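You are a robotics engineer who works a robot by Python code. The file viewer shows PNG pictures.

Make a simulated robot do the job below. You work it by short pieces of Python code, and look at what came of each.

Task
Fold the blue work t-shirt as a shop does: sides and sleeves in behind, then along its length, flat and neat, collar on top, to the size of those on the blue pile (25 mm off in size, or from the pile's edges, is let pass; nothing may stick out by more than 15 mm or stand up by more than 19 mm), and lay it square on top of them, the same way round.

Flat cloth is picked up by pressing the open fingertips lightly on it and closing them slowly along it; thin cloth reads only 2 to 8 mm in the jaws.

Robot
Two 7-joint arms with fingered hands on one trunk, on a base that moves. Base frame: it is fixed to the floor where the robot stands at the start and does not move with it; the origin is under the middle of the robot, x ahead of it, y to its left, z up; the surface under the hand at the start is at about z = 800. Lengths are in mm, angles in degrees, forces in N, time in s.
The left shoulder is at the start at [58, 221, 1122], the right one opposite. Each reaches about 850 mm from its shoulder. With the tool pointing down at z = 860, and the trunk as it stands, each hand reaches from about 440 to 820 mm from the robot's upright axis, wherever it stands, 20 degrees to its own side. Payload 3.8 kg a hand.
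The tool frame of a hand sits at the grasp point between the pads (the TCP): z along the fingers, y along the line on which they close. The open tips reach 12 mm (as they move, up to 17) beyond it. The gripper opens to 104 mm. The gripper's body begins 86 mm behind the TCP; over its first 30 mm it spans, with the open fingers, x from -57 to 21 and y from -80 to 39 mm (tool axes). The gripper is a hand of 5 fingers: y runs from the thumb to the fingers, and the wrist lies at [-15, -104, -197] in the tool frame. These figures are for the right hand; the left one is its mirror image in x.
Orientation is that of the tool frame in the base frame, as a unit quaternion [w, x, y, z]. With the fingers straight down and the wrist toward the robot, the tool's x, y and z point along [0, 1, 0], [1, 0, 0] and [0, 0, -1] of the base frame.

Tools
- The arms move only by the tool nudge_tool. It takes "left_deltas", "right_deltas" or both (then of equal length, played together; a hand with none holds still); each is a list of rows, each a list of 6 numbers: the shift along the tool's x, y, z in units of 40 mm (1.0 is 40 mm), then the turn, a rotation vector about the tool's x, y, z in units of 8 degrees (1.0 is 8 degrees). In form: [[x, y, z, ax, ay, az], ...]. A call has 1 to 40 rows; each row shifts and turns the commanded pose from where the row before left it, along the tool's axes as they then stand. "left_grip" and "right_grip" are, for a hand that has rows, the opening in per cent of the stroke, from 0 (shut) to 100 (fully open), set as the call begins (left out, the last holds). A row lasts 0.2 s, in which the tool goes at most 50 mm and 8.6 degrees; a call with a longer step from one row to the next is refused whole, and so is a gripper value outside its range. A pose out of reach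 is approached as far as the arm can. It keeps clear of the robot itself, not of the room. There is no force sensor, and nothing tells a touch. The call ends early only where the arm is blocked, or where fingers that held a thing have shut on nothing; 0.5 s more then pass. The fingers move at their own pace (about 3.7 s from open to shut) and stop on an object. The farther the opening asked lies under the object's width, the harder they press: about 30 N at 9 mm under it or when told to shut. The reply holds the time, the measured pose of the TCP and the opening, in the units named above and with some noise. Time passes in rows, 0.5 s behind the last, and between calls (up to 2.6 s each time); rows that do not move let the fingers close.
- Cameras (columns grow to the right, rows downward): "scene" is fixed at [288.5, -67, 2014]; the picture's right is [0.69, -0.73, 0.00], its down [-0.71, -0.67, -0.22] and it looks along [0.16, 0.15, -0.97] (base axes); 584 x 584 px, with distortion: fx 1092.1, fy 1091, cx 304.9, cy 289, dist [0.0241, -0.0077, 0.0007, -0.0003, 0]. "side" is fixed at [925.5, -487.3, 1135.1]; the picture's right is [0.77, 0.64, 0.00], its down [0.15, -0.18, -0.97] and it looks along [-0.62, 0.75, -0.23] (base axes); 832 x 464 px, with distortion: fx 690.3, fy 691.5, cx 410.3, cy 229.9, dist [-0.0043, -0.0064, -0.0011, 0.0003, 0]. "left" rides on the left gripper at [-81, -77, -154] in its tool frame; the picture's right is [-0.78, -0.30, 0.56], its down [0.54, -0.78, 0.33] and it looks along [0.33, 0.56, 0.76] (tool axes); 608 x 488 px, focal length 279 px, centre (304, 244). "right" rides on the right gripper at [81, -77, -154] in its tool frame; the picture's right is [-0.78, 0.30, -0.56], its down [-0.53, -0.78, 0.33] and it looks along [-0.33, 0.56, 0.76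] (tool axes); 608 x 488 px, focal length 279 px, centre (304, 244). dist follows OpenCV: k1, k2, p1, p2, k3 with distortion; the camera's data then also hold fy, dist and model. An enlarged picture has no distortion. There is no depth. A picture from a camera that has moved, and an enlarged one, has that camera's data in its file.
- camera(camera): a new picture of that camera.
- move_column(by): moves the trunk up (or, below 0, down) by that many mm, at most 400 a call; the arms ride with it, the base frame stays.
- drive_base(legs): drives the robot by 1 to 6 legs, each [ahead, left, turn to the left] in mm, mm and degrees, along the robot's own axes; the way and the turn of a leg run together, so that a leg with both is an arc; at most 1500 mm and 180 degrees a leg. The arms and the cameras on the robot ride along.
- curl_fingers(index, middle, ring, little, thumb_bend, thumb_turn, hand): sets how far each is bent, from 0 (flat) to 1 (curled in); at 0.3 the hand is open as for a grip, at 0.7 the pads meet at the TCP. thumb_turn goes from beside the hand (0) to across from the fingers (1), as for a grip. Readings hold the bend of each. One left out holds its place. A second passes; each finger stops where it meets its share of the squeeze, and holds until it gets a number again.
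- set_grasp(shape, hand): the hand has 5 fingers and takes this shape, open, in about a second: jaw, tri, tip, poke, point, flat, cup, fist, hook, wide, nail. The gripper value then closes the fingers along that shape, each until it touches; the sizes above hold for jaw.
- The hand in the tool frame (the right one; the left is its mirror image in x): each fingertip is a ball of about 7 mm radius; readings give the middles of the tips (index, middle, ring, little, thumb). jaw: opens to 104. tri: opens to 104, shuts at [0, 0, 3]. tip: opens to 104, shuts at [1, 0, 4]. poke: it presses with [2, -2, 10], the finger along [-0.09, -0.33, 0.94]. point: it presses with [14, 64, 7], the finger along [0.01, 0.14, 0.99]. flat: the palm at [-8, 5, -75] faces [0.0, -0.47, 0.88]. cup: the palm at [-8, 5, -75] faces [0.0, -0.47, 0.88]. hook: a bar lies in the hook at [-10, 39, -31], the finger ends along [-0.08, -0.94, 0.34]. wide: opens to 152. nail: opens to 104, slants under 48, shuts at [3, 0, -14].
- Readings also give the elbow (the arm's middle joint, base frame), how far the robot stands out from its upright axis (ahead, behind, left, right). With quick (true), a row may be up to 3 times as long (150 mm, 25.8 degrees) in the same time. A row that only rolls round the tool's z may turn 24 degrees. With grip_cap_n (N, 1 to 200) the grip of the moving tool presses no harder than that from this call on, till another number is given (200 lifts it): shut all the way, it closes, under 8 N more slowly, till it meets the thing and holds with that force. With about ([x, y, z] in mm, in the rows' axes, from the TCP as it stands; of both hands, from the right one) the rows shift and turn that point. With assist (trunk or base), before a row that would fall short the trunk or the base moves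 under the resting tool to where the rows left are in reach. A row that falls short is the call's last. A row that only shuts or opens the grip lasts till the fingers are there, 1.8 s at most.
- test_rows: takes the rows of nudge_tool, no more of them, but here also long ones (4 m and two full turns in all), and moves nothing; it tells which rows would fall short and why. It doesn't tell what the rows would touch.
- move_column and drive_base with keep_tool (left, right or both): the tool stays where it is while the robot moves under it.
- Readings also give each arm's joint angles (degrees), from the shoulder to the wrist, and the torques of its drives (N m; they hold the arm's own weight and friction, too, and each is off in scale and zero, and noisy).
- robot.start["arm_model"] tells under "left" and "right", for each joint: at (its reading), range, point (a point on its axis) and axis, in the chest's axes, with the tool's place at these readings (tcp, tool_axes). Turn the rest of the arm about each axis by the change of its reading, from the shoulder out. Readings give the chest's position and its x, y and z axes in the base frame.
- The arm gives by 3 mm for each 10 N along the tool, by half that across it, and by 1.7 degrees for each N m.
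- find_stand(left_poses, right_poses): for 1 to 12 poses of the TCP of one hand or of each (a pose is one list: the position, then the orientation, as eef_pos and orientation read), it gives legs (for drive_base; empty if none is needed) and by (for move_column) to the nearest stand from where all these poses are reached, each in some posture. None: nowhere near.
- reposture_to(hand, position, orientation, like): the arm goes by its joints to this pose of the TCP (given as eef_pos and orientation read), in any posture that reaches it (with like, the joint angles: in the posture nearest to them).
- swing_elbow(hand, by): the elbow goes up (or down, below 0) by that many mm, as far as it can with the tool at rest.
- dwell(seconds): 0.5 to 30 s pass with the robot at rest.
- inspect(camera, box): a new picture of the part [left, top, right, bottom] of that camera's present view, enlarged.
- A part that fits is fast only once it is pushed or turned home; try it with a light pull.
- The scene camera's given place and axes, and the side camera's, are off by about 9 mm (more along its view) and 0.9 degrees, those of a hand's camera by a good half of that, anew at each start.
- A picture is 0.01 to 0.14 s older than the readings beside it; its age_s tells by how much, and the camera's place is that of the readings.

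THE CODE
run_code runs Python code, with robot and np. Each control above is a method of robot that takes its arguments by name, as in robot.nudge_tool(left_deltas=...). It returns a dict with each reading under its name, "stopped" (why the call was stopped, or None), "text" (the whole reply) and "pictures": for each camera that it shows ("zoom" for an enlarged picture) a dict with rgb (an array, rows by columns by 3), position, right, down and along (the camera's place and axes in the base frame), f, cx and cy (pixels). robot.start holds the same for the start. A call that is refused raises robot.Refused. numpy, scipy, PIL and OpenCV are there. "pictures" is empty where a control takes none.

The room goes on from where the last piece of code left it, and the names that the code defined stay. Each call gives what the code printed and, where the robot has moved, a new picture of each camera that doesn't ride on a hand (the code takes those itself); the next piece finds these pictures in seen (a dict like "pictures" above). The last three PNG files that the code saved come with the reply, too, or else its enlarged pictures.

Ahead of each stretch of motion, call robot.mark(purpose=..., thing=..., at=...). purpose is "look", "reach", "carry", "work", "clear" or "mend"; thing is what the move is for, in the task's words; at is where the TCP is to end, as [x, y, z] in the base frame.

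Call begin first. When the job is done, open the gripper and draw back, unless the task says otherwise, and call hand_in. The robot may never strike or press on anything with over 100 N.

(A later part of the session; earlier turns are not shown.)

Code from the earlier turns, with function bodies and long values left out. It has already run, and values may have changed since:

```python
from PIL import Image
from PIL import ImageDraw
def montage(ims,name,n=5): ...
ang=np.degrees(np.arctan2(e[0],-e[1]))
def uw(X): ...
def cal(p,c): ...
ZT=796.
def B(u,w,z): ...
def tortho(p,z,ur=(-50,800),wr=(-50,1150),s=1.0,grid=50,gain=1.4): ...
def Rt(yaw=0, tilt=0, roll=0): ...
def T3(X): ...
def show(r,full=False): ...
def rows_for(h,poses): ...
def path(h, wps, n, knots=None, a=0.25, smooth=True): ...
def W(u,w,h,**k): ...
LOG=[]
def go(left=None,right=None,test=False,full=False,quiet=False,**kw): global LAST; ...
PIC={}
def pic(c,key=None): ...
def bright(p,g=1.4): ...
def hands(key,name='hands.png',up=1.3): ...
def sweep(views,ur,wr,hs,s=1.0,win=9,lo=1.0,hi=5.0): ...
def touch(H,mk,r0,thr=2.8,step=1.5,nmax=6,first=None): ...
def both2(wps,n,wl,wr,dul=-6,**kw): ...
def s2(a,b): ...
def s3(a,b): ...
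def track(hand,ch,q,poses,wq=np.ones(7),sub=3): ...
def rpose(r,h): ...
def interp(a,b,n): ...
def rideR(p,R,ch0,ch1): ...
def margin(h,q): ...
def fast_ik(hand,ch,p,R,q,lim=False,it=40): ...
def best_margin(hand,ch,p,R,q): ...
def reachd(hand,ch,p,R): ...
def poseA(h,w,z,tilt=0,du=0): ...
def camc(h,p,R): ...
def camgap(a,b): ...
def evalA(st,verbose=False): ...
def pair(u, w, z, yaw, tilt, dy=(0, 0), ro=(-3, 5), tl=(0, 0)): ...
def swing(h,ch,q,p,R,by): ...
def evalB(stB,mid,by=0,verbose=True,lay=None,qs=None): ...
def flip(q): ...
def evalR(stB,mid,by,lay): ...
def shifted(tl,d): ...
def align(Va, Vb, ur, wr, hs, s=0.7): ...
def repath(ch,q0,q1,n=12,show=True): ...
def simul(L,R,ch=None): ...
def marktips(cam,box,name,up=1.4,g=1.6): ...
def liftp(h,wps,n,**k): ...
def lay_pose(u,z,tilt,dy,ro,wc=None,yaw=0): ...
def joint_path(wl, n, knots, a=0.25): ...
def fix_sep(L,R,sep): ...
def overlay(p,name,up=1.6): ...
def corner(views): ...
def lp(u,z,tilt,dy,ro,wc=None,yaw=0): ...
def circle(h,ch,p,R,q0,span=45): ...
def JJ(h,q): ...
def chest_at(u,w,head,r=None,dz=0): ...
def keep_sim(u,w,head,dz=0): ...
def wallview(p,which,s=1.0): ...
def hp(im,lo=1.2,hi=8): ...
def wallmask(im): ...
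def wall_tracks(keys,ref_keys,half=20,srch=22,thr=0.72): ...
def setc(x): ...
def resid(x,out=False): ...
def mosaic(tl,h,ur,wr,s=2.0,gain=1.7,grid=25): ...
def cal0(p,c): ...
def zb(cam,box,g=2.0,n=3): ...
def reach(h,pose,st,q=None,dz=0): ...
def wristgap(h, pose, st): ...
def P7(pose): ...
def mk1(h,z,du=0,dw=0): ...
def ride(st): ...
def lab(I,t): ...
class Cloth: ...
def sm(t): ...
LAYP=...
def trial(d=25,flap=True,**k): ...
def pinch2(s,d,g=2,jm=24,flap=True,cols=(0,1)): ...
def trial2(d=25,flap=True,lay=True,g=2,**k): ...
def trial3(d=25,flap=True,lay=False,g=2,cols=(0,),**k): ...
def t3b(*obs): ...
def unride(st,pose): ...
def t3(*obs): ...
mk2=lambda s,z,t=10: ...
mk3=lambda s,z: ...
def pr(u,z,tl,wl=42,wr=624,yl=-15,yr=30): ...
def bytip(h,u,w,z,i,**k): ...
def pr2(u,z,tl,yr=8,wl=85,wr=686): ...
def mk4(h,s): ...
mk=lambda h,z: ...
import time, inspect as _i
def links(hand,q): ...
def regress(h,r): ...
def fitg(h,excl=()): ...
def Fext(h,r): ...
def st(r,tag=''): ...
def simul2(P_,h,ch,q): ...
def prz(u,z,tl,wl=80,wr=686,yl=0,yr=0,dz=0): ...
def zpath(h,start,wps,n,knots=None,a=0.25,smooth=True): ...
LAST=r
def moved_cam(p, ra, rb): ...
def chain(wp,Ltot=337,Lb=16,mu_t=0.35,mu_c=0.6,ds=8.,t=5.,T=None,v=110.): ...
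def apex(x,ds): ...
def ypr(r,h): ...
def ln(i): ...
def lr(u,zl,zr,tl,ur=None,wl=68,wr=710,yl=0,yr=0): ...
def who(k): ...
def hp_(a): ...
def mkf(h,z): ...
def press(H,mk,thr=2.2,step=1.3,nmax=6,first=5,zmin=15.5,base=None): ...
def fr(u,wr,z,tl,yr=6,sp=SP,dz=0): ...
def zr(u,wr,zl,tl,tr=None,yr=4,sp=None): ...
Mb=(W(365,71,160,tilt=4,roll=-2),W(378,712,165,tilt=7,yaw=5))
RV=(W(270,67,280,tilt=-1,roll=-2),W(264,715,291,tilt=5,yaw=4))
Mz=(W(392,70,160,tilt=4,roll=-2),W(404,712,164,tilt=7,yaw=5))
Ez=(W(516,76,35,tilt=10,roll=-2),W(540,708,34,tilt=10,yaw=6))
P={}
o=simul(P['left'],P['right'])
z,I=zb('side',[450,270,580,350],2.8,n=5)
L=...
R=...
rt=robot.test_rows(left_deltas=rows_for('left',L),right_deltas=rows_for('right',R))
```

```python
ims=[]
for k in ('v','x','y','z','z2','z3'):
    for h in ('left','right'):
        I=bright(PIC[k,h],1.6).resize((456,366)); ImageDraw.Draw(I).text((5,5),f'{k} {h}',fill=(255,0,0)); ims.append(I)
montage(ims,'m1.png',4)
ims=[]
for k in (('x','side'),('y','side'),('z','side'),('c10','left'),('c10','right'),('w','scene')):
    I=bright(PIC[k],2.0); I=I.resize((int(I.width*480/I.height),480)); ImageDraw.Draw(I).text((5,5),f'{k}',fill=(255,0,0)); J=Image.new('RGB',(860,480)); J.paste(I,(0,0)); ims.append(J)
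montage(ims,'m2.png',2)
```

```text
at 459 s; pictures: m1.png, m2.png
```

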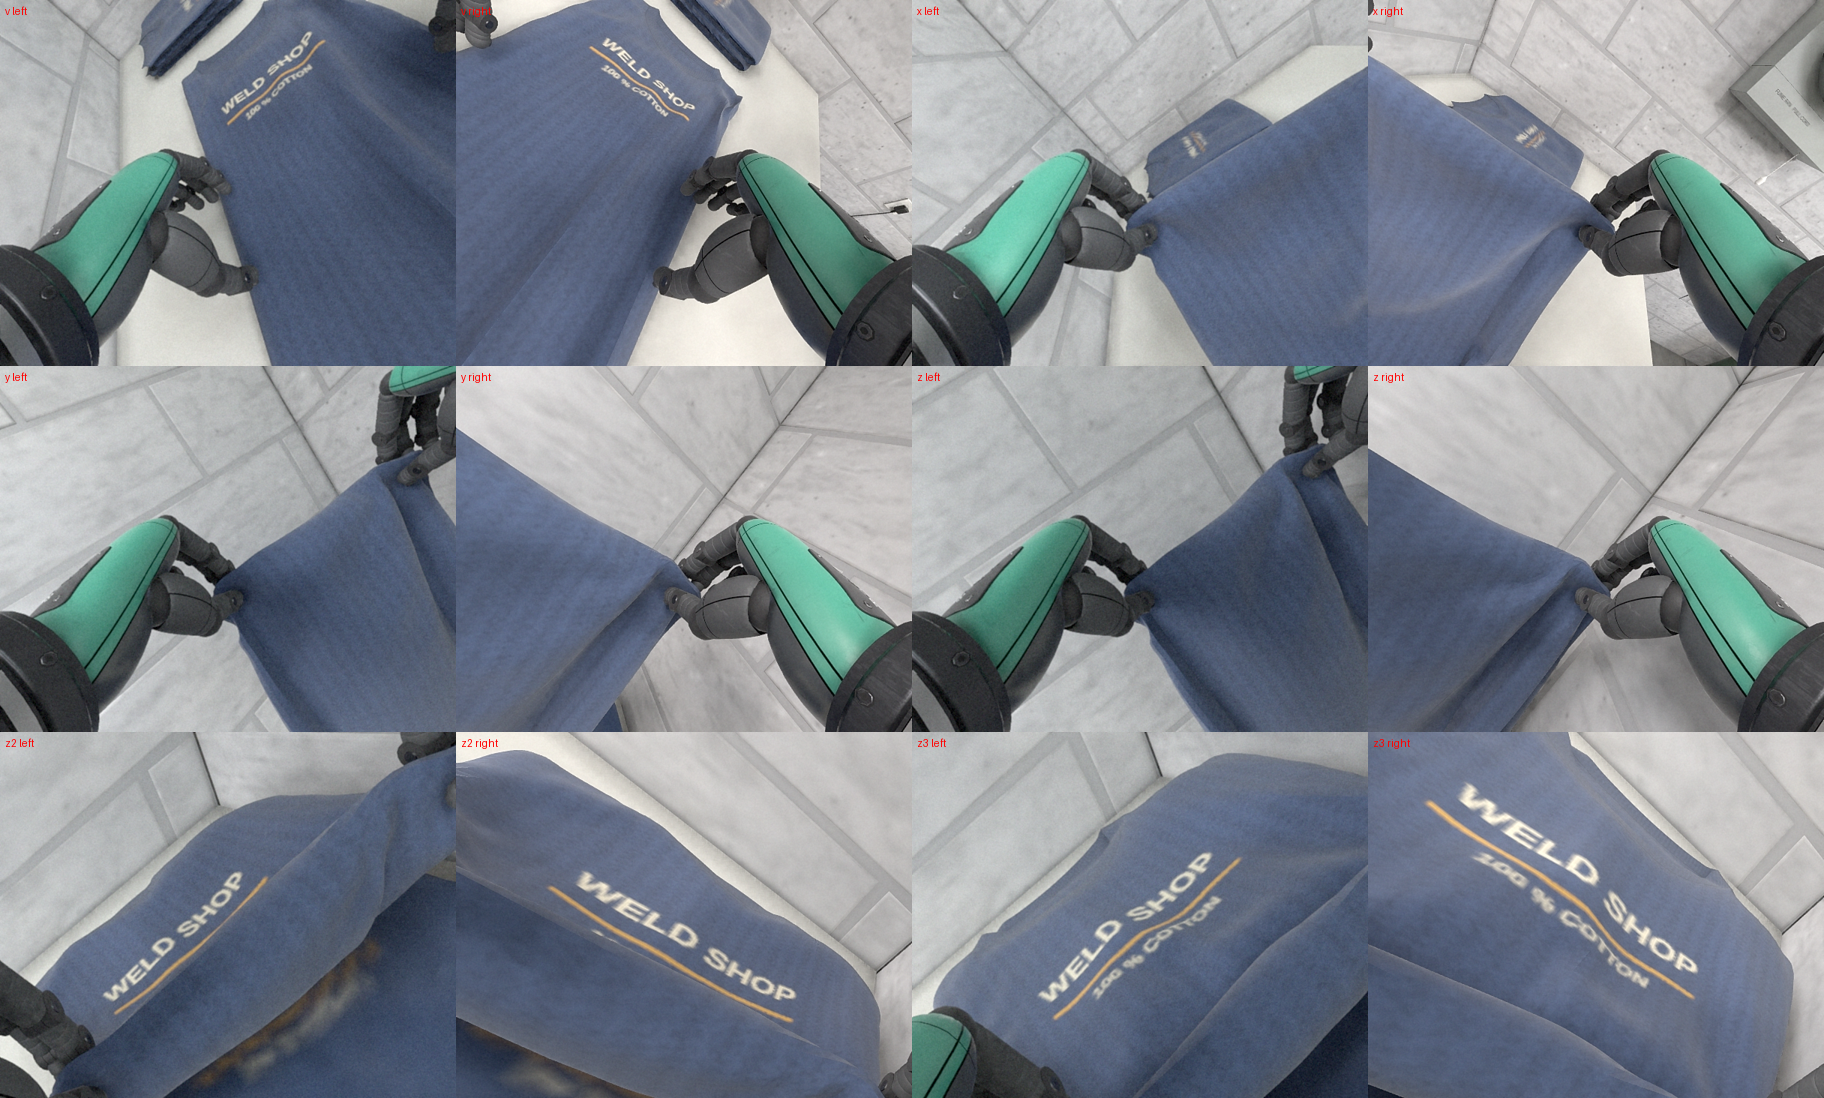

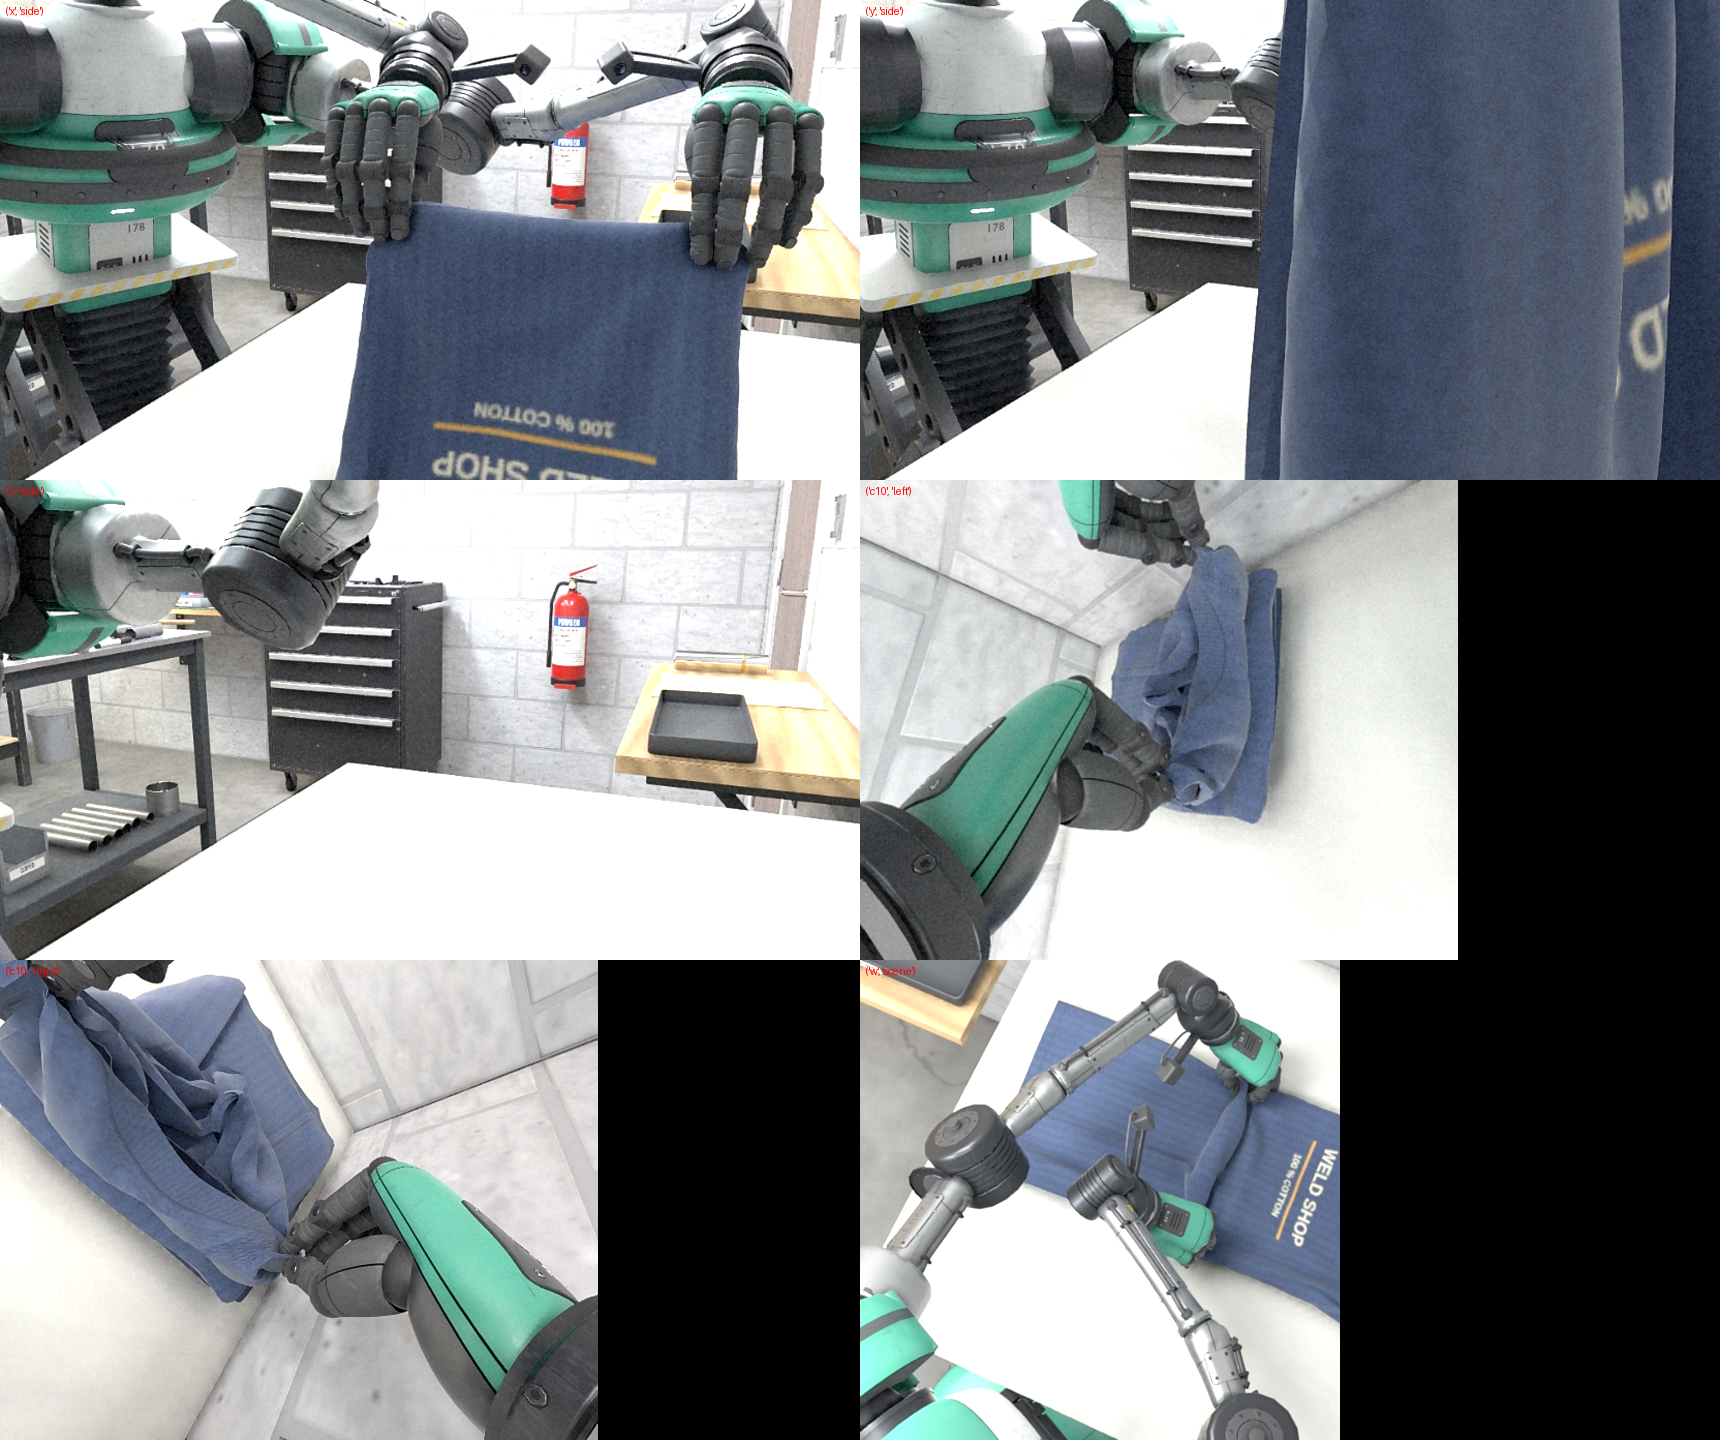

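```python
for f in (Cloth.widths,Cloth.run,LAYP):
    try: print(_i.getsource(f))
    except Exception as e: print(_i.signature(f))
t0=time.time(); TR={}
for d in (25,55):
    c,res,ims=trial2(d=d); TR[d]=(res,ims); print(d,res,round(time.time()-t0))
```

```text
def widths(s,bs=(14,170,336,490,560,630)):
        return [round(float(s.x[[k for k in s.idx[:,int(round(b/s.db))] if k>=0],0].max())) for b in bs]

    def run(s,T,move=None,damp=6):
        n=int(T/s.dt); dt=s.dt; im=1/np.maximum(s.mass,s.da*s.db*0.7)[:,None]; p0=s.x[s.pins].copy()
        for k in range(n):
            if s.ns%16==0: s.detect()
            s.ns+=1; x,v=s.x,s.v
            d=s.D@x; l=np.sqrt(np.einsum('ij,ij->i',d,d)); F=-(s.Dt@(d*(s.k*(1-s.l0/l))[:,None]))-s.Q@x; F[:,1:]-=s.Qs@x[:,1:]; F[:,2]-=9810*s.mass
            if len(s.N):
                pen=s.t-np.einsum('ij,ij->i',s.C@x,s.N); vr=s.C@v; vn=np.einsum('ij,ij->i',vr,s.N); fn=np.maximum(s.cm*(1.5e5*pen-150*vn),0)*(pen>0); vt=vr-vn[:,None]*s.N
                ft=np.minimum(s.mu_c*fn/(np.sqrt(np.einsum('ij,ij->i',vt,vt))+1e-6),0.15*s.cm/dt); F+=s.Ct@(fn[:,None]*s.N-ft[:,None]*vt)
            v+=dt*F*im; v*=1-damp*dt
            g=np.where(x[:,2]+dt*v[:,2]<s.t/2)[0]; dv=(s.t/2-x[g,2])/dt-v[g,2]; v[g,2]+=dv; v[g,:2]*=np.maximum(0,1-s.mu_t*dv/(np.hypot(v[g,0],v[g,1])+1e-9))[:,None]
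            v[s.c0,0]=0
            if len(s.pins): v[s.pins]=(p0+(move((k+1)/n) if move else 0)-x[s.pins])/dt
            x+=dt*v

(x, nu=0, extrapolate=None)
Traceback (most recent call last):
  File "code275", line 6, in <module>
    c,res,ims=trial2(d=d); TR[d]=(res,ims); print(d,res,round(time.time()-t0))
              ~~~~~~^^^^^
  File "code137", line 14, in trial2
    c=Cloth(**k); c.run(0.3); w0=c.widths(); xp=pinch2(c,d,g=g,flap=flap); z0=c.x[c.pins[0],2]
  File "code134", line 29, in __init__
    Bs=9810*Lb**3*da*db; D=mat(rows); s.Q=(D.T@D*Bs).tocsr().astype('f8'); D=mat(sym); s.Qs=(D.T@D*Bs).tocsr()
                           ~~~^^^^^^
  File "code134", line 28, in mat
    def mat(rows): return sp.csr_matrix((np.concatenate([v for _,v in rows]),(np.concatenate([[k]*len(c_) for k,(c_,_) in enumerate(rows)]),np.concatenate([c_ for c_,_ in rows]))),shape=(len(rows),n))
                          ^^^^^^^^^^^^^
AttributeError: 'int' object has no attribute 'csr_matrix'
at 459 s; pictures: none, as the robot has not moved
```

```python
import scipy.sparse as sp
t0=time.time(); TR={}
for d in (25,55):
    c,res,ims=trial2(d=d); TR[d]=(res,ims); print(d,res,round(time.time()-t0))
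print(type(ims[0]),getattr(ims[0],'size',None))
```

```text
25 (24, [132, 133, 132, 133, 133, 133], [151, 139, 113, 149, 163, 178], [147, 149, 118, 162, 173, 186], 36) 23
55 (57, [132, 133, 132, 133, 133, 133], [129, 127, 131, 130, 129, 128], [110, 130, 127, 133, 133, 129], 32) 46
<class 'PIL.Image.Image'> (1000, 420)
at 459 s; pictures: none, as the robot has not moved
```

```python
t0=time.time()
for kw in (dict(d=40),dict(d=48),dict(d=64),dict(d=72),dict(d=48,Lb=19),dict(d=56,Lb=19),dict(d=64,Lb=19),dict(d=55,flap=False)):
    c,res,ims=trial2(**kw); TR[str(kw)]=(res,ims); print(kw,res[0],res[2:],round(time.time()-t0))
```

```text
{'d': 40} 41 ([132, 130, 132, 134, 136, 138], [126, 125, 134, 144, 150, 146], 38) 23
{'d': 48} 49 ([133, 130, 126, 131, 131, 130], [110, 134, 127, 139, 131, 140], 45) 47
{'d': 64} 66 ([126, 125, 132, 127, 126, 125], [121, 129, 133, 136, 126, 137], 39) 72
{'d': 72} 74 ([122, 121, 108, 107, 111, 113], [126, 130, 106, 133, 127, 106], 45) 95
{'d': 48, 'Lb': 19} 47 ([130, 129, 132, 134, 139, 145], [135, 111, 133, 143, 149, 135], 38) 118
{'d': 56, 'Lb': 19} 55 ([121, 124, 131, 132, 135, 137], [121, 133, 133, 141, 148, 152], 30) 139
{'d': 64, 'Lb': 19} 64 ([117, 124, 134, 129, 128, 127], [115, 131, 133, 139, 144, 129], 36) 160
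{'d': 55, 'flap': False} 57 ([120, 110, 92, 128, 144, 160], [99, 101, 86, 162, 178, 190], 48) 181
at 459 s; pictures: none, as the robot has not moved
```

```python
for i in (38,39,40,43): print(i,np.array(LOG[i]['left_fingertips'])[[0,1,4],1],np.array(LOG[i]['right_fingertips'])[[0,1,4],1])
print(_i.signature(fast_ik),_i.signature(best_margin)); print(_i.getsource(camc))
UL,UR,WP=494,354,374
def pp(z,rl,pl,rr,pr_,tl=(0,0),w=WP,ul=None,ur=None):
    return W(ul or UL,w,z,yaw=-90-pl,roll=-rl,tilt=tl[0]),W(ur or UR,w,z,yaw=-90+pr_,roll=rr,tilt=tl[1])
qL0=np.array([71,28,-40,44,82,-77,-63.]); qR0=np.array([87,-21,-97,59,54,-109,140.])
def bestq(h,ch,pose,q0):
    c_,e=circle(h,ch,pose[0],pose[1],q0,span=14)
    q,el=max(c_,key=lambda x:margin(h,x[0]).min()); return q,el,e
t0=time.time(); out=[]
for (rl,pl,rr,pr_) in [(8,8,8,10),(6,6,9,14),(5,4,10,16),(9,12,6,8)]:
    a,b=pp(21,rl,pl,rr,pr_); print((rl,pl,rr,pr_),'camgap',round(camgap(a,b)))
    for ws in (240,290,340):
        for hd in (-20,-30,-40):
            ch=chest_at(-187,ws,hd); wl_=wristgap('left',a,(-187,ws,hd))
            if wl_>625: continue
            ql,ell,e1=bestq('left',ch,a,qL0); qr,elr,e2=bestq('right',ch,b,qR0)
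            print('  ',ws,hd,'wrist',round(wl_),'L',ql.round().astype(int).tolist(),round(float(np.max(e1)),1),'R',qr.round().astype(int).tolist(),round(float(np.max(e2)),1),'marg',round(margin('left',ql).min()),round(margin('right',qr).min()))
print(time.time()-t0)
```

```text
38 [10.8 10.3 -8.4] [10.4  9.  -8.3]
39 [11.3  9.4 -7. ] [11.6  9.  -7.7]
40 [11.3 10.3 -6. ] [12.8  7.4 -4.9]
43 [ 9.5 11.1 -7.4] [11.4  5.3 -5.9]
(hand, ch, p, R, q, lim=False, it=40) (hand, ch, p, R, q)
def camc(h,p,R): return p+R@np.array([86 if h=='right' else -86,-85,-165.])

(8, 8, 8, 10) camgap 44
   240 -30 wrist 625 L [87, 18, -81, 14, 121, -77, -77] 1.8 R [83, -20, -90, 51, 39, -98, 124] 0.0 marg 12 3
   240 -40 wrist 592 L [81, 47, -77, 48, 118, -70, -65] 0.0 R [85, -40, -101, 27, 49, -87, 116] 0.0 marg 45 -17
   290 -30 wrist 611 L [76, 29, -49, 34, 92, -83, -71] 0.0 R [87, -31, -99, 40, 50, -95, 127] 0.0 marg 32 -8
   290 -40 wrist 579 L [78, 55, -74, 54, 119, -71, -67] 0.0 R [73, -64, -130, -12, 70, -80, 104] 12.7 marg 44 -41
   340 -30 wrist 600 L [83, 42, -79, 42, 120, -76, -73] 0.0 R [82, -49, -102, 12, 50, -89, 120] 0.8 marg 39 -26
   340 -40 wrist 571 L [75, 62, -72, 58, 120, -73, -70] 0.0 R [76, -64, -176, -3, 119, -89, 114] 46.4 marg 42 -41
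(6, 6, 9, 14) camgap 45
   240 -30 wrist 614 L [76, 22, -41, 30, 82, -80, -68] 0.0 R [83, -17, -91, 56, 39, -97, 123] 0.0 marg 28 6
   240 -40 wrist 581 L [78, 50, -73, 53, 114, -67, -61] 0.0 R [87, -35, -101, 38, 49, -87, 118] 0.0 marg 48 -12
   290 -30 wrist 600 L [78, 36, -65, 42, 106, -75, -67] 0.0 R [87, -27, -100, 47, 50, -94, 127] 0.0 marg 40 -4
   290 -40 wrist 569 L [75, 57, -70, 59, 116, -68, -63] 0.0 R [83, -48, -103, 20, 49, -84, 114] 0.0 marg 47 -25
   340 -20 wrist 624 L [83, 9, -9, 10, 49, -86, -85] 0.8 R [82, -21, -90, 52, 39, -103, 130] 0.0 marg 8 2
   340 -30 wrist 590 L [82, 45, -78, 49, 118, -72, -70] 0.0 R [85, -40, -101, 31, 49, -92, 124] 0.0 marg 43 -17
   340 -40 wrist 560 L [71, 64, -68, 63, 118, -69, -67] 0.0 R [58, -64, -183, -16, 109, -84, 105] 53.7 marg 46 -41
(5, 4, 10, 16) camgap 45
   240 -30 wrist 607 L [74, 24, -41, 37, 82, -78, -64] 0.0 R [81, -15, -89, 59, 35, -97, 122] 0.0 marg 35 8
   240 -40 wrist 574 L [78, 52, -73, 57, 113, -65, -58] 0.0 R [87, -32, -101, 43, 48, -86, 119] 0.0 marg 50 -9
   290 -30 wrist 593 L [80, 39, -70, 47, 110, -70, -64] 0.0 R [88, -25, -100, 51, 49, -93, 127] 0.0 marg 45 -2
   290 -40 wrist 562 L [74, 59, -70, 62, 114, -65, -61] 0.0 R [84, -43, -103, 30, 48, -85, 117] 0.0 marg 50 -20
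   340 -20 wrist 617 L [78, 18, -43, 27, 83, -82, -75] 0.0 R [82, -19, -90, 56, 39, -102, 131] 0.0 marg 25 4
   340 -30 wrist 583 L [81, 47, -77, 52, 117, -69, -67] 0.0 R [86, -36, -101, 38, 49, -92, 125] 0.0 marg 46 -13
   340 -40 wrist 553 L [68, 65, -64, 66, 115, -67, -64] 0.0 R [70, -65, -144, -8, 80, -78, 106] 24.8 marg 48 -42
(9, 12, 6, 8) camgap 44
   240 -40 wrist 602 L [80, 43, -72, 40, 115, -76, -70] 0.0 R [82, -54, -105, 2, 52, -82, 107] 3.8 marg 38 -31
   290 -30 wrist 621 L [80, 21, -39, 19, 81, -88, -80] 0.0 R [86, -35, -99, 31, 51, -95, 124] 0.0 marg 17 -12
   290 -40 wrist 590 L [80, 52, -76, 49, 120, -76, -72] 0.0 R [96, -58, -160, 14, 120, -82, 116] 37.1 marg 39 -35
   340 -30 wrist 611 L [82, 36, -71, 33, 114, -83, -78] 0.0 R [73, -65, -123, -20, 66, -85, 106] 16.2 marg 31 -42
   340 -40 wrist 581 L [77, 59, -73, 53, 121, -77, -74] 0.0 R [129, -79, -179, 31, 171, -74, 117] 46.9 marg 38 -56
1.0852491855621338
at 459 s; pictures: none, as the robot has not moved
```

```python
li,ri=cal(PIC['i1','left'],'left'),cal(PIC['i1','right'],'right')
montage([tortho(li,ZT+14,ur=(400,600),wr=(30,400),s=2.4,gain=1.8,grid=20),tortho(ri,ZT+16,ur=(400,600),wr=(430,800),s=2.4,gain=1.8,grid=20)],'o1.png',2)
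UL,UR=497,351
for (rl,pl,rr,pr_) in [(6,8,10,13),(7,8,9,13)]:
    a,b=pp(21,rl,pl,rr,pr_); print((rl,pl,rr,pr_),'camgap',round(camgap(a,b)))
    for ws in (190,215,240):
        for hd in (-28,-32,-36):
            ch=chest_at(-187,ws,hd); wl_=wristgap('left',a,(-187,ws,hd))
            if wl_>628: continue
            ql,ell,e1=bestq('left',ch,a,qL0); qr,elr,e2=bestq('right',ch,b,qR0)
            print('  ',ws,hd,'wrist',round(wl_),'L',ql.round().astype(int).tolist(),round(float(np.max(e1)),1),'R',qr.round().astype(int).tolist(),round(float(np.max(e2)),1),'marg',round(margin('left',ql).min()),round(margin('right',qr).min()))
```

```text
(6, 8, 10, 13) camgap 55
   190 -36 wrist 617 L [78, 23, -41, 26, 82, -79, -69] 0.0 R [81, -18, -89, 55, 35, -93, 118] 0.0 marg 24 5
   215 -32 wrist 622 L [82, 16, -39, 17, 79, -80, -75] 0.0 R [81, -15, -89, 58, 35, -96, 122] 0.0 marg 15 8
   215 -36 wrist 608 L [73, 28, -40, 36, 83, -80, -66] 0.0 R [81, -21, -89, 52, 35, -94, 119] 0.0 marg 34 2
   240 -32 wrist 614 L [76, 24, -41, 31, 83, -81, -70] 0.0 R [81, -19, -89, 55, 35, -97, 122] 0.0 marg 29 4
   240 -36 wrist 600 L [77, 38, -61, 42, 104, -75, -66] 0.0 R [88, -26, -100, 48, 49, -90, 124] 0.0 marg 40 -3
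(7, 8, 9, 13) camgap 55
   190 -36 wrist 621 L [80, 21, -41, 21, 82, -79, -71] 0.2 R [82, -18, -89, 53, 35, -93, 117] 0.0 marg 19 5
   215 -32 wrist 626 L [87, 19, -81, 16, 120, -75, -76] 2.8 R [83, -16, -91, 57, 39, -96, 122] 0.0 marg 14 7
   215 -36 wrist 612 L [74, 27, -40, 33, 83, -81, -67] 0.0 R [81, -22, -89, 50, 35, -94, 118] 0.0 marg 31 1
   240 -32 wrist 617 L [78, 23, -41, 26, 83, -82, -71] 0.0 R [81, -20, -89, 53, 36, -97, 121] 0.0 marg 24 3
   240 -36 wrist 604 L [76, 36, -56, 39, 99, -77, -66] 0.0 R [88, -27, -100, 47, 49, -90, 123] 0.0 marg 37 -4
at 459 s; pictures: o1.png
```

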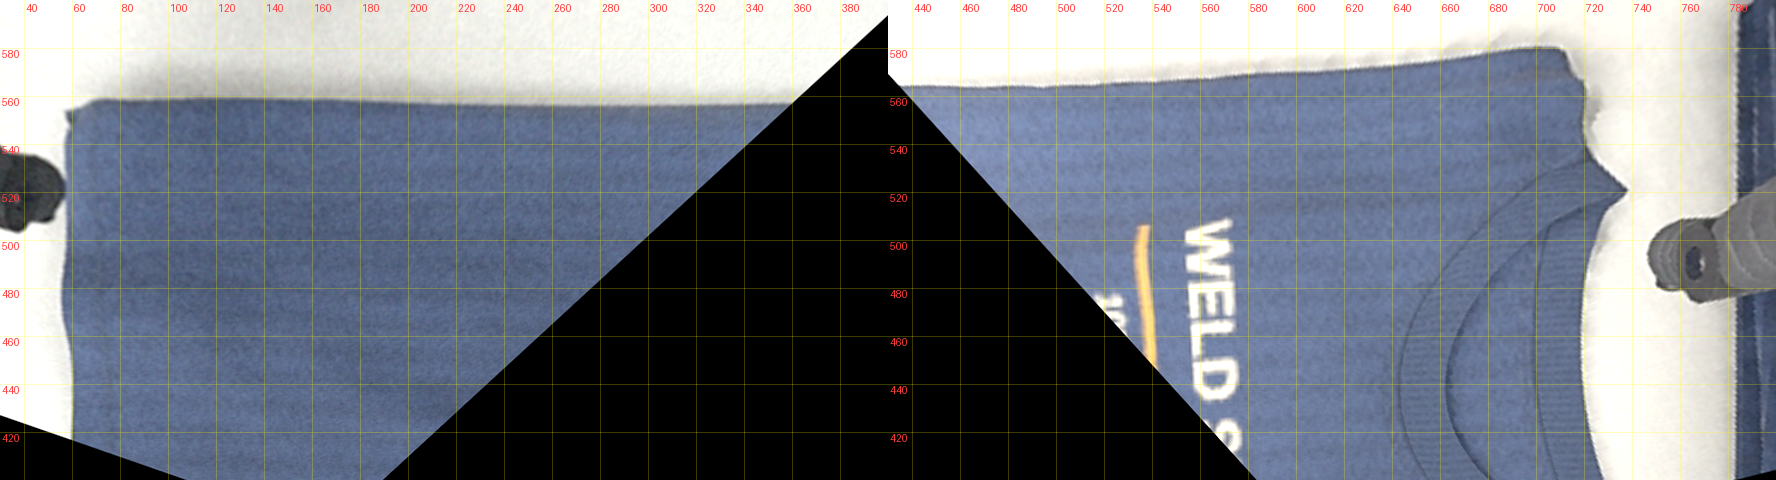

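```python
import inspect as _i
ps_=cal(pic('scene','c0'),'scene'); pd_=pic('side','c0')
tortho(ps_,ZT+8,ur=(150,720),wr=(0,800),s=1.6).save('a.png')
bright(pd_,1.5).resize((1248,696),Image.LANCZOS).save('b.png')
hands('c0')
show(LAST,True)
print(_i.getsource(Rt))
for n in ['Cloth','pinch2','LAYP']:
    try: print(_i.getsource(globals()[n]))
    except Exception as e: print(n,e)
```

```text
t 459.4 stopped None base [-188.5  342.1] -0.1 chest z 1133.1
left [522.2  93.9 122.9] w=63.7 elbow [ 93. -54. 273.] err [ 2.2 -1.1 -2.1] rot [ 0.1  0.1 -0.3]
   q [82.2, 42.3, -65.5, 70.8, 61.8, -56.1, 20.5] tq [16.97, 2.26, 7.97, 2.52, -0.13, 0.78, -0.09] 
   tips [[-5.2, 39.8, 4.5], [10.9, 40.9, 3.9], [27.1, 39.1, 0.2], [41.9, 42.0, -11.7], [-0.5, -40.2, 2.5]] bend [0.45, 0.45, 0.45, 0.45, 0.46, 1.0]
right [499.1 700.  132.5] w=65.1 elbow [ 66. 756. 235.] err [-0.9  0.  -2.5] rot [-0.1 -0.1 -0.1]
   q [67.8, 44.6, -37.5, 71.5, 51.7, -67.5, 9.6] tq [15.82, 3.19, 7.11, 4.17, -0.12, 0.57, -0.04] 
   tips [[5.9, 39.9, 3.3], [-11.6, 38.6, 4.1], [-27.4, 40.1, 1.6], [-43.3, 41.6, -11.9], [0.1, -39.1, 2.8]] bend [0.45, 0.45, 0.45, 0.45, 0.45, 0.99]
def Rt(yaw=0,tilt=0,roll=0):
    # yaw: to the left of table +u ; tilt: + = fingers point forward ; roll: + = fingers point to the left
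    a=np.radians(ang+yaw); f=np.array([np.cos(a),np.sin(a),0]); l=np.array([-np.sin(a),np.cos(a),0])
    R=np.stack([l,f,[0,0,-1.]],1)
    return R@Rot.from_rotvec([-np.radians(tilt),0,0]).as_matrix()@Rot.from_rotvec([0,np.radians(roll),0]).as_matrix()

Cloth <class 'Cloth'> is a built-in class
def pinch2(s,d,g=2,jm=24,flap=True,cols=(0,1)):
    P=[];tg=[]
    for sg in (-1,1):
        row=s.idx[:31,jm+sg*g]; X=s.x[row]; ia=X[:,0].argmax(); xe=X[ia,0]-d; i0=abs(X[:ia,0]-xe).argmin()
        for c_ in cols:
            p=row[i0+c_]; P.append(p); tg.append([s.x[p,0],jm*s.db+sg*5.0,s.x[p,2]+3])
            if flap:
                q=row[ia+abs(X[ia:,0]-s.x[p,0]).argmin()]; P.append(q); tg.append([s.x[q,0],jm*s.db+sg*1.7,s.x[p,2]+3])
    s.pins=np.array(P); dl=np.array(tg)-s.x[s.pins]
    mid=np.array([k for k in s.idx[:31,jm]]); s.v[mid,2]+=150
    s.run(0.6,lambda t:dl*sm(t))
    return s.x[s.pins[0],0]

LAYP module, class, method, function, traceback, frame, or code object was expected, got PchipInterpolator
at 459 s; pictures: a.png, b.png, hands.png
```

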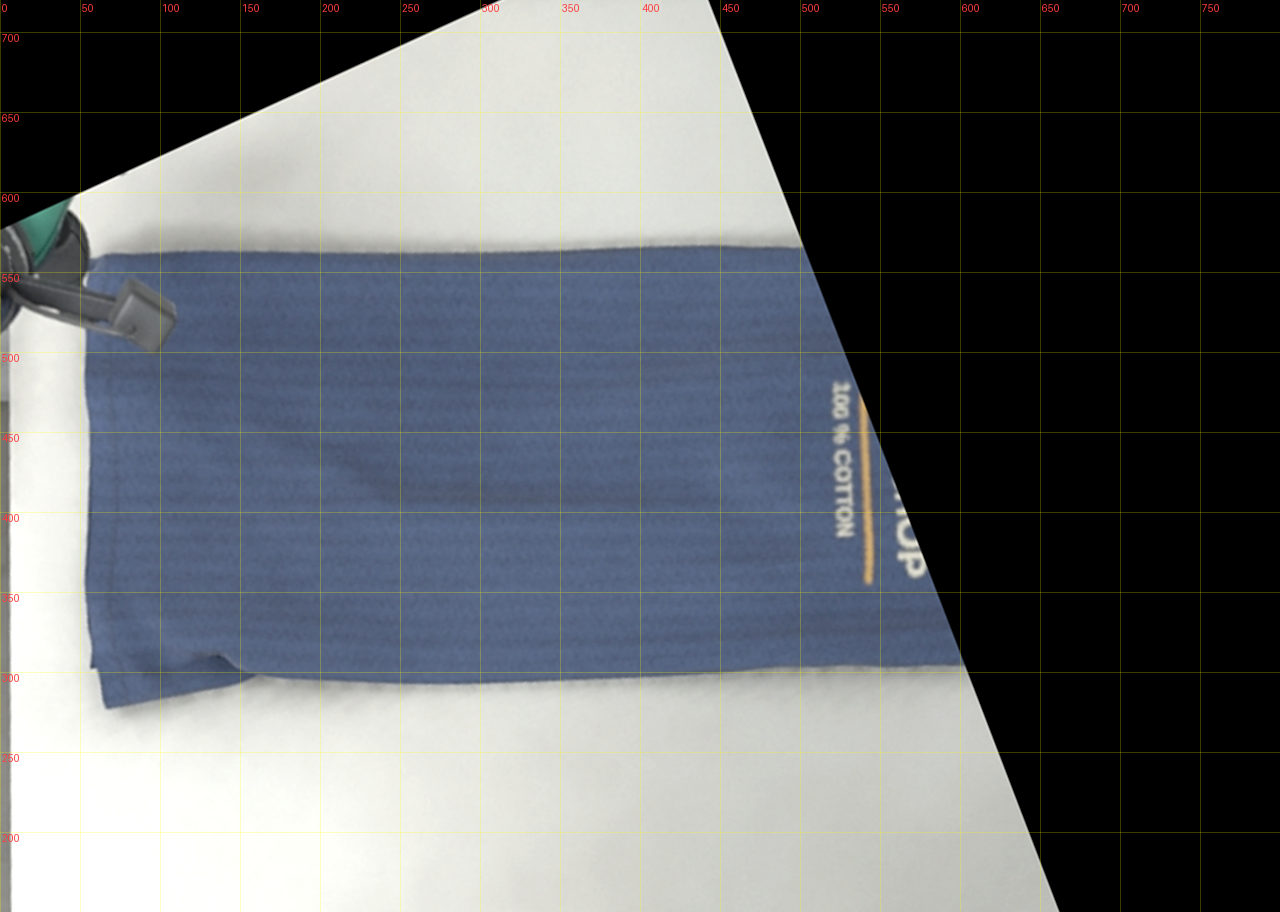

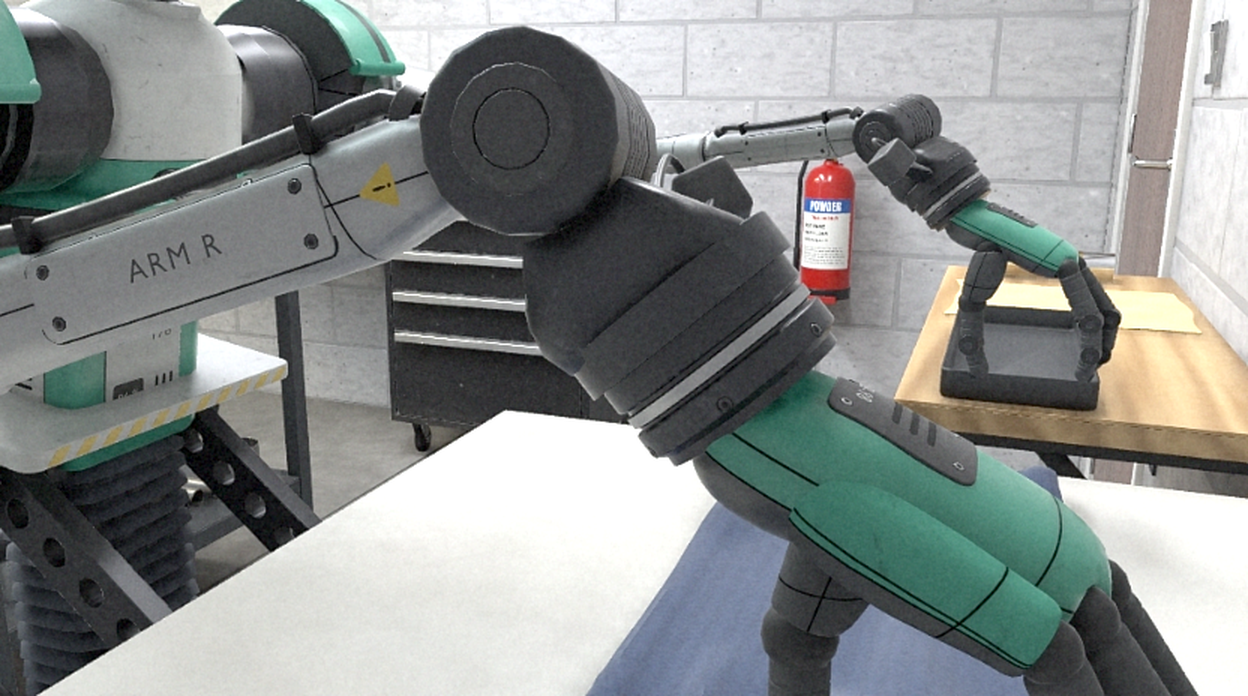

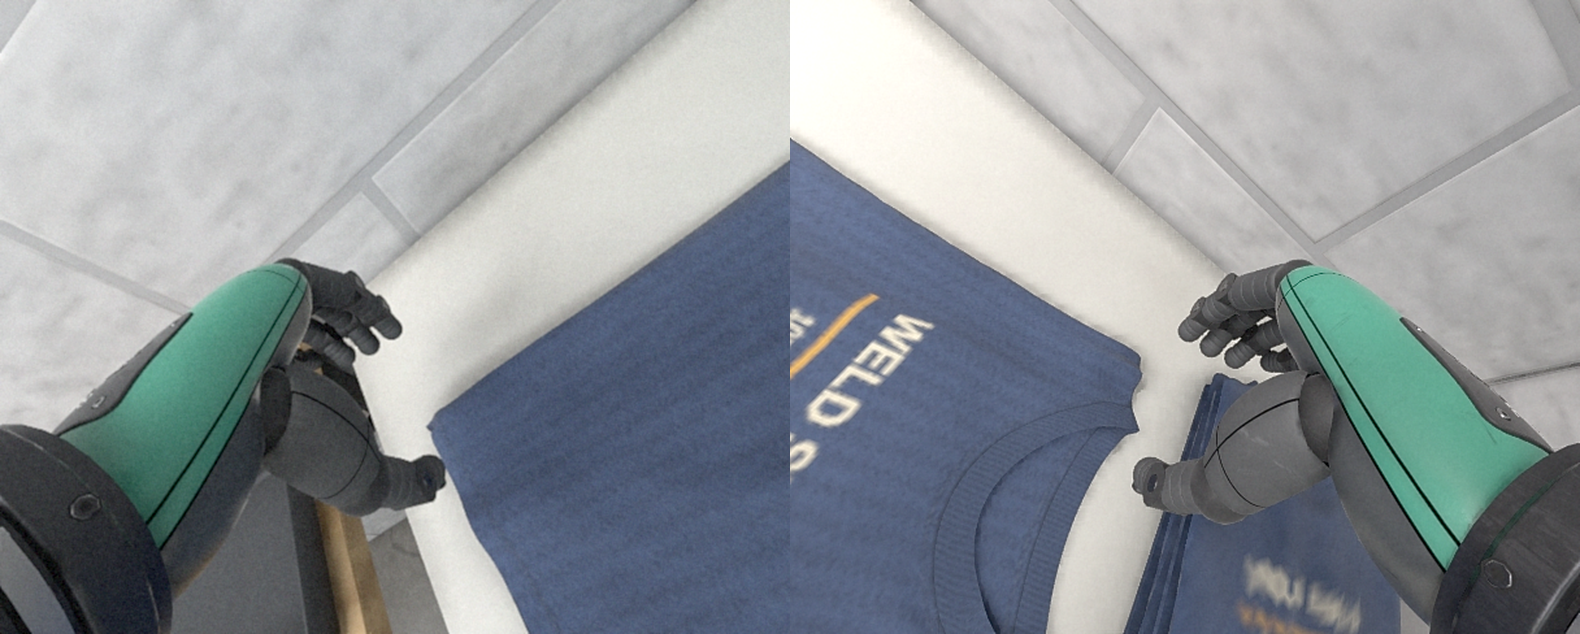

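```python
print([k for k in PIC.keys()])
for i in range(len(LOG)):
    if 40<LOG[i]['t']<150: print(ln(i), uw(LOG[i]['robot x, y, heading'][:2]).round(), round(LOG[i]['robot x, y, heading'][2]-ang))
```

```text
[('a', 'left'), ('a', 'right'), ('b', 'left'), ('b', 'right'), ('c', 'left'), ('c', 'right'), ('d', 'left'), ('d', 'right'), ('d', 'scene'), ('d', 'side'), ('e', 'left'), ('e', 'right'), ('e', 'scene'), ('e', 'side'), ('f', 'left'), ('f', 'right'), ('f', 'scene'), ('f', 'side'), ('g', 'side'), ('g', 'scene'), ('h', 'side'), ('h', 'scene'), ('h', 'left'), ('h', 'right'), ('i', 'side'), ('i', 'scene'), ('i', 'left'), ('i', 'right'), ('j', 'side'), ('j', 'scene'), ('j', 'left'), ('j', 'right'), ('k', 'left'), ('k', 'right'), ('l', 'scene'), ('m', 'side'), ('m', 'scene'), ('m', 'left'), ('m', 'right'), ('n', 'side'), ('n', 'scene'), ('o', 'side'), ('o', 'scene'), ('p', 'side'), ('p', 'scene'), ('p', 'left'), ('p', 'right'), ('q', 'side'), ('q', 'scene'), ('q', 'left'), ('q', 'right'), ('r', 'side'), ('r', 'scene'), ('s', 'side'), ('s', 'scene'), ('s', 'left'), ('s', 'right'), ('t', 'side'), ('t', 'scene'), ('t', 'left'), ('t', 'right'), ('u', 'left'), ('u', 'right'), ('u', 'scene'), ('v', 'left'), ('v', 'right'), ('w', 'scene'), ('x', 'left'), ('x', 'right'), ('x', 'side'), ('x', 'scene'), ('y', 'left'), ('y', 'right'), ('y', 'side'), ('y', 'scene'), ('z', 'left'), ('z', 'right'), ('z', 'side'), ('z2', 'left'), ('z2', 'right'), ('A', 'left'), ('A', 'right'), ('c1', 'left'), ('c1', 'right'), ('c2', 'left'), ('c2', 'right'), ('c3', 'left'), ('c3', 'right'), ('z3', 'left'), ('z3', 'right'), ('c4', 'left'), ('c4', 'right'), ('c5', 'left'), ('c5', 'right'), ('c6', 'left'), ('c6', 'right'), ('c7', 'left'), ('c7', 'right'), ('c8', 'left'), ('c8', 'right'), ('c9', 'left'), ('c9',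 'right'), ('c10', 'left'), ('c10', 'right'), ('c11', 'left'), ('c11', 'right'), ('c12', 'left'), ('c12', 'right'), ('c12b', 'right'), ('c13', 'left'), ('c13', 'right'), ('c14', 'left'), ('c14', 'right'), ('c15', 'left'), ('c15', 'right'), ('c16', 'left'), ('c16', 'right'), ('c17', 'left'), ('c17', 'right'), ('c18', 'left'), ('c18', 'right'), ('cur', 'left'), ('cur', 'right'), ('d1', 'left'), ('d1', 'right'), ('d2', 'left'), ('d2', 'right'), ('d3', 'left'), ('d3', 'right'), ('d4', 'left'), ('d4', 'right'), ('d5', 'left'), ('d5', 'right'), ('d6', 'left'), ('d6', 'right'), ('d7', 'left'), ('d7', 'right'), ('e1', 'left'), ('e1', 'right'), ('e2', 'left'), ('e2', 'right'), ('e3', 'left'), ('e3', 'right'), ('e4', 'left'), ('e4', 'right'), ('e5', 'left'), ('e5', 'right'), ('c0', 'scene'), ('c0', 'side'), ('c0', 'left'), ('c0', 'right'), ('c3', 'side'), ('c4', 'side'), ('c4', 'scene'), ('c5', 'scene'), ('c6', 'scene'), ('g1', 'left'), ('g1', 'right'), ('g1z', 'right'), ('g1', 'scene'), ('g2z', 'right'), ('g2', 'right'), ('g3z', 'right'), ('g4', 'left'), ('g4', 'right'), ('g5', 'left'), ('g5', 'right'), ('g6', 'right'), ('g7', 'left'), ('g7', 'right'), ('g7', 'side'), ('g8', 'left'), ('g8', 'right'), ('g8', 'side'), ('g8', 'scene'), ('g9', 'left'), ('g9', 'right'), ('g9', 'side'), ('g9', 'scene'), ('h1', 'left'), ('h1', 'right'), ('h1', 'scene'), ('h2', 'left'), ('h2', 'right'), ('h2', 'scene'), ('h2z', 'left'), ('h2z', 'right'), ('h3z', 'left'), ('h3', 'left'), ('h3', 'right'), ('h4', 'left'), ('h4', 'right'), ('h5', 'left'), ('h5', 'right'), ('h5', 'side'), ('h5', 'scene'), ('h6', 'left'), ('h6', 'right'), ('h6', 'side'), ('h6', 'scene'), ('h6z', 'left'), ('h6z', 'scene'), ('h6z', 'side'), ('h7', 'left'), ('h7', 'right'), ('h7', 'side'), ('h7', 'scene'), ('h8', 'left'), ('h8',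 'right'), ('h8', 'side'), ('h8', 'scene'), ('h9', 'left'), ('h9', 'right'), ('h9', 'side'), ('h9', 'scene'), ('h9z', 'scene'), ('h9z', 'side'), ('i1', 'left'), ('i1', 'right'), ('i1', 'scene')]
19 41 |298,53,18 y0 t3 w4 F2 |307,658,20 y0 t3 w3 F3 [-191.  350.] 0
20 45 |473,48,258 y0 t3 w3 F-0 |478,664,257 y0 t3 w0 F0 [-191.  350.] 0
21 48 |538,46,244 y0 t3 w3 F-0 |544,665,244 y0 t3 w0 F-0 [-191.  350.] 0
22 51 |378,47,164 y0 t5 w3 F-0 |383,664,164 y0 t5 w0 F-0 [-191.  350.] 0
23 54 |260,50,36 y0 t9 w2 F-0 |266,660,36 y0 t9 w0 F-0 [-191.  350.] 0
24 59 |533,46,300 y0 t12 w2 F0 |539,664,300 y0 t13 w0 F-0 [-191.  350.] 0
25 63 |432,47,168 y0 t9 w2 F-0 |439,665,168 y0 t9 w0 F0 [-191.  350.] 0
26 66 |302,51,35 y0 t11 w2 F-1 |310,660,35 y0 t10 w0 F-1 [-191.  350.] 0
27 69 |269,51,35 y0 t4 w53 F-1 |276,660,36 y0 t4 w52 F-1 [-191.  350.] 0
28 70 |251,52,22 y0 t3 w53 F-0 |259,656,23 y0 t3 w52 F0 [-191.  350.] 0
29 71 |252,52,20 y0 t3 w53 F1 |260,656,21 y0 t3 w52 F5 [-191.  350.] 0
30 74 |308,80,170 y-20 t0 w70 F1 |348,628,251 y0 t10 w68 F1 [-191.  350.] 0
31 83 |515,349,55 y-89 t2 w70 F-0 |300,354,56 y-85 t4 w68 F-1 [-187.  289.] -25
32 85 |511,349,30 y-89 t2 w70 F-0 |301,354,30 y-85 t4 w68 F-1 [-187.  289.] -25
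33 86 |511,349,22 y-89 t2 w70 F-0 |302,354,22 y-85 t4 w68 F-1 [-187.  289.] -25
34 87 |511,349,20 y-89 t2 w69 F1 |301,353,20 y-85 t4 w52 F2 [-187.  289.] -25
35 88 |510,349,20 y-89 t2 w69 F4 |301,353,20 y-85 t4 w46 F3 [-187.  289.] -25
36 89 |511,349,20 y-89 t2 w69 F4 |301,353,20 y-85 t4 w44 F4 [-187.  289.] -25
37 90 |511,364,20 y-89 t2 w22 F3 |302,368,19 y-85 t4 w15 F4 [-187.  289.] -25
38 92 |511,369,21 y-89 t2 w6 F4 |301,373,20 y-85 t4 w4 F4 [-187.  289.] -25
39 96 |510,484,220 y-89 t26 w0 F-1 |296,489,219 y-85 t26 w1 F-1 [-187.  289.] -25
40 104 |517,645,411 y-36 t46 w0 F-0 |462,852,409 y-25 t46 w0 F-1 [-187.  289.] -25
41 118 |480,806,216 y-14 t21 w0 F-0 |480,1026,216 y-8 t20 w0 F0 [-186.  641.] -10
42 122 |400,805,147 y-13 t15 w0 F-0 |400,1025,148 y-7 t15 w0 F-0 [-186.  641.] -10
43 125 |312,805,80 y-13 t13 w0 F0 |312,1025,82 y-7 t11 w0 F-0 [-186.  641.] -10
44 127 |298,808,73 y-13 t12 w0 F3 |298,1028,74 y-7 t10 w0 F0 [-186.  641.] -10
45 129 |267,808,70 y-13 t8 w53 F1 |267,1029,71 y-7 t4 w52 F0 [-186.  641.] -10
46 132 |400,720,205 y-25 t6 w52 F0 |400,1007,207 y8 t10 w52 F-1 [-186.  641.] -10
47 135 |579,820,82 y-73 t44 w52 F-2 |576,1013,83 y38 t42 w52 F0 [-186.  641.] -10
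48 137 |579,819,68 y-73 t44 w52 F-2 |576,1013,68 y38 t42 w52 F-0 [-186.  641.] -10
49 138 |579,819,62 y-73 t44 w53 F-0 |576,1013,63 y38 t42 w52 F0 [-186.  641.] -10
50 139 |579,819,61 y-73 t44 w52 F2 |576,1013,60 y38 t42 w52 F1 [-186.  641.] -10
51 140 |578,819,61 y-73 t44 w52 F0 |577,1013,60 y38 t42 w52 F3 [-186.  641.] -10
52 141 |578,819,58 y-73 t46 w52 F2 |576,1013,57 y38 t43 w51 F3 [-186.  641.] -10
53 146 |577,820,57 y-73 t46 w0 F1 |576,1013,57 y38 t43 w0 F1 [-186.  641.] -10
54 147 |563,819,99 y-70 t43 w0 F0 |561,1013,98 y37 t40 w0 F-1 [-186.  641.] -10
55 150 |440,821,166 y-55 t14 w0 F-0 |440,1013,165 y10 t14 w0 F-0 [-186.  641.] -10
at 459 s; pictures: none, as the robot has not moved
```

```python
def stored(keys,name,n=4,size=(500,400)):
    ims=[]
    for k in keys:
        I=bright(PIC[k]).resize(size,Image.LANCZOS); ImageDraw.Draw(I).text((5,5),str(k),fill=(255,0,0)); ims.append(I)
    montage(ims,name,n)
stored([('s','side'),('s','scene'),('t','side'),('t','scene'),('u','scene'),('w','scene'),('x','side'),('x','scene'),('y','side'),('y','scene'),('z','side'),('u','left')],'a.png')
stored([('x','left'),('x','right'),('y','left'),('y','right'),('z','left'),('z','right'),('z2','left'),('z2','right'),('A','left'),('A','right'),('c1','left'),('c1','right')],'b.png')
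```

```text
at 459 s; pictures: a.png, b.png
```

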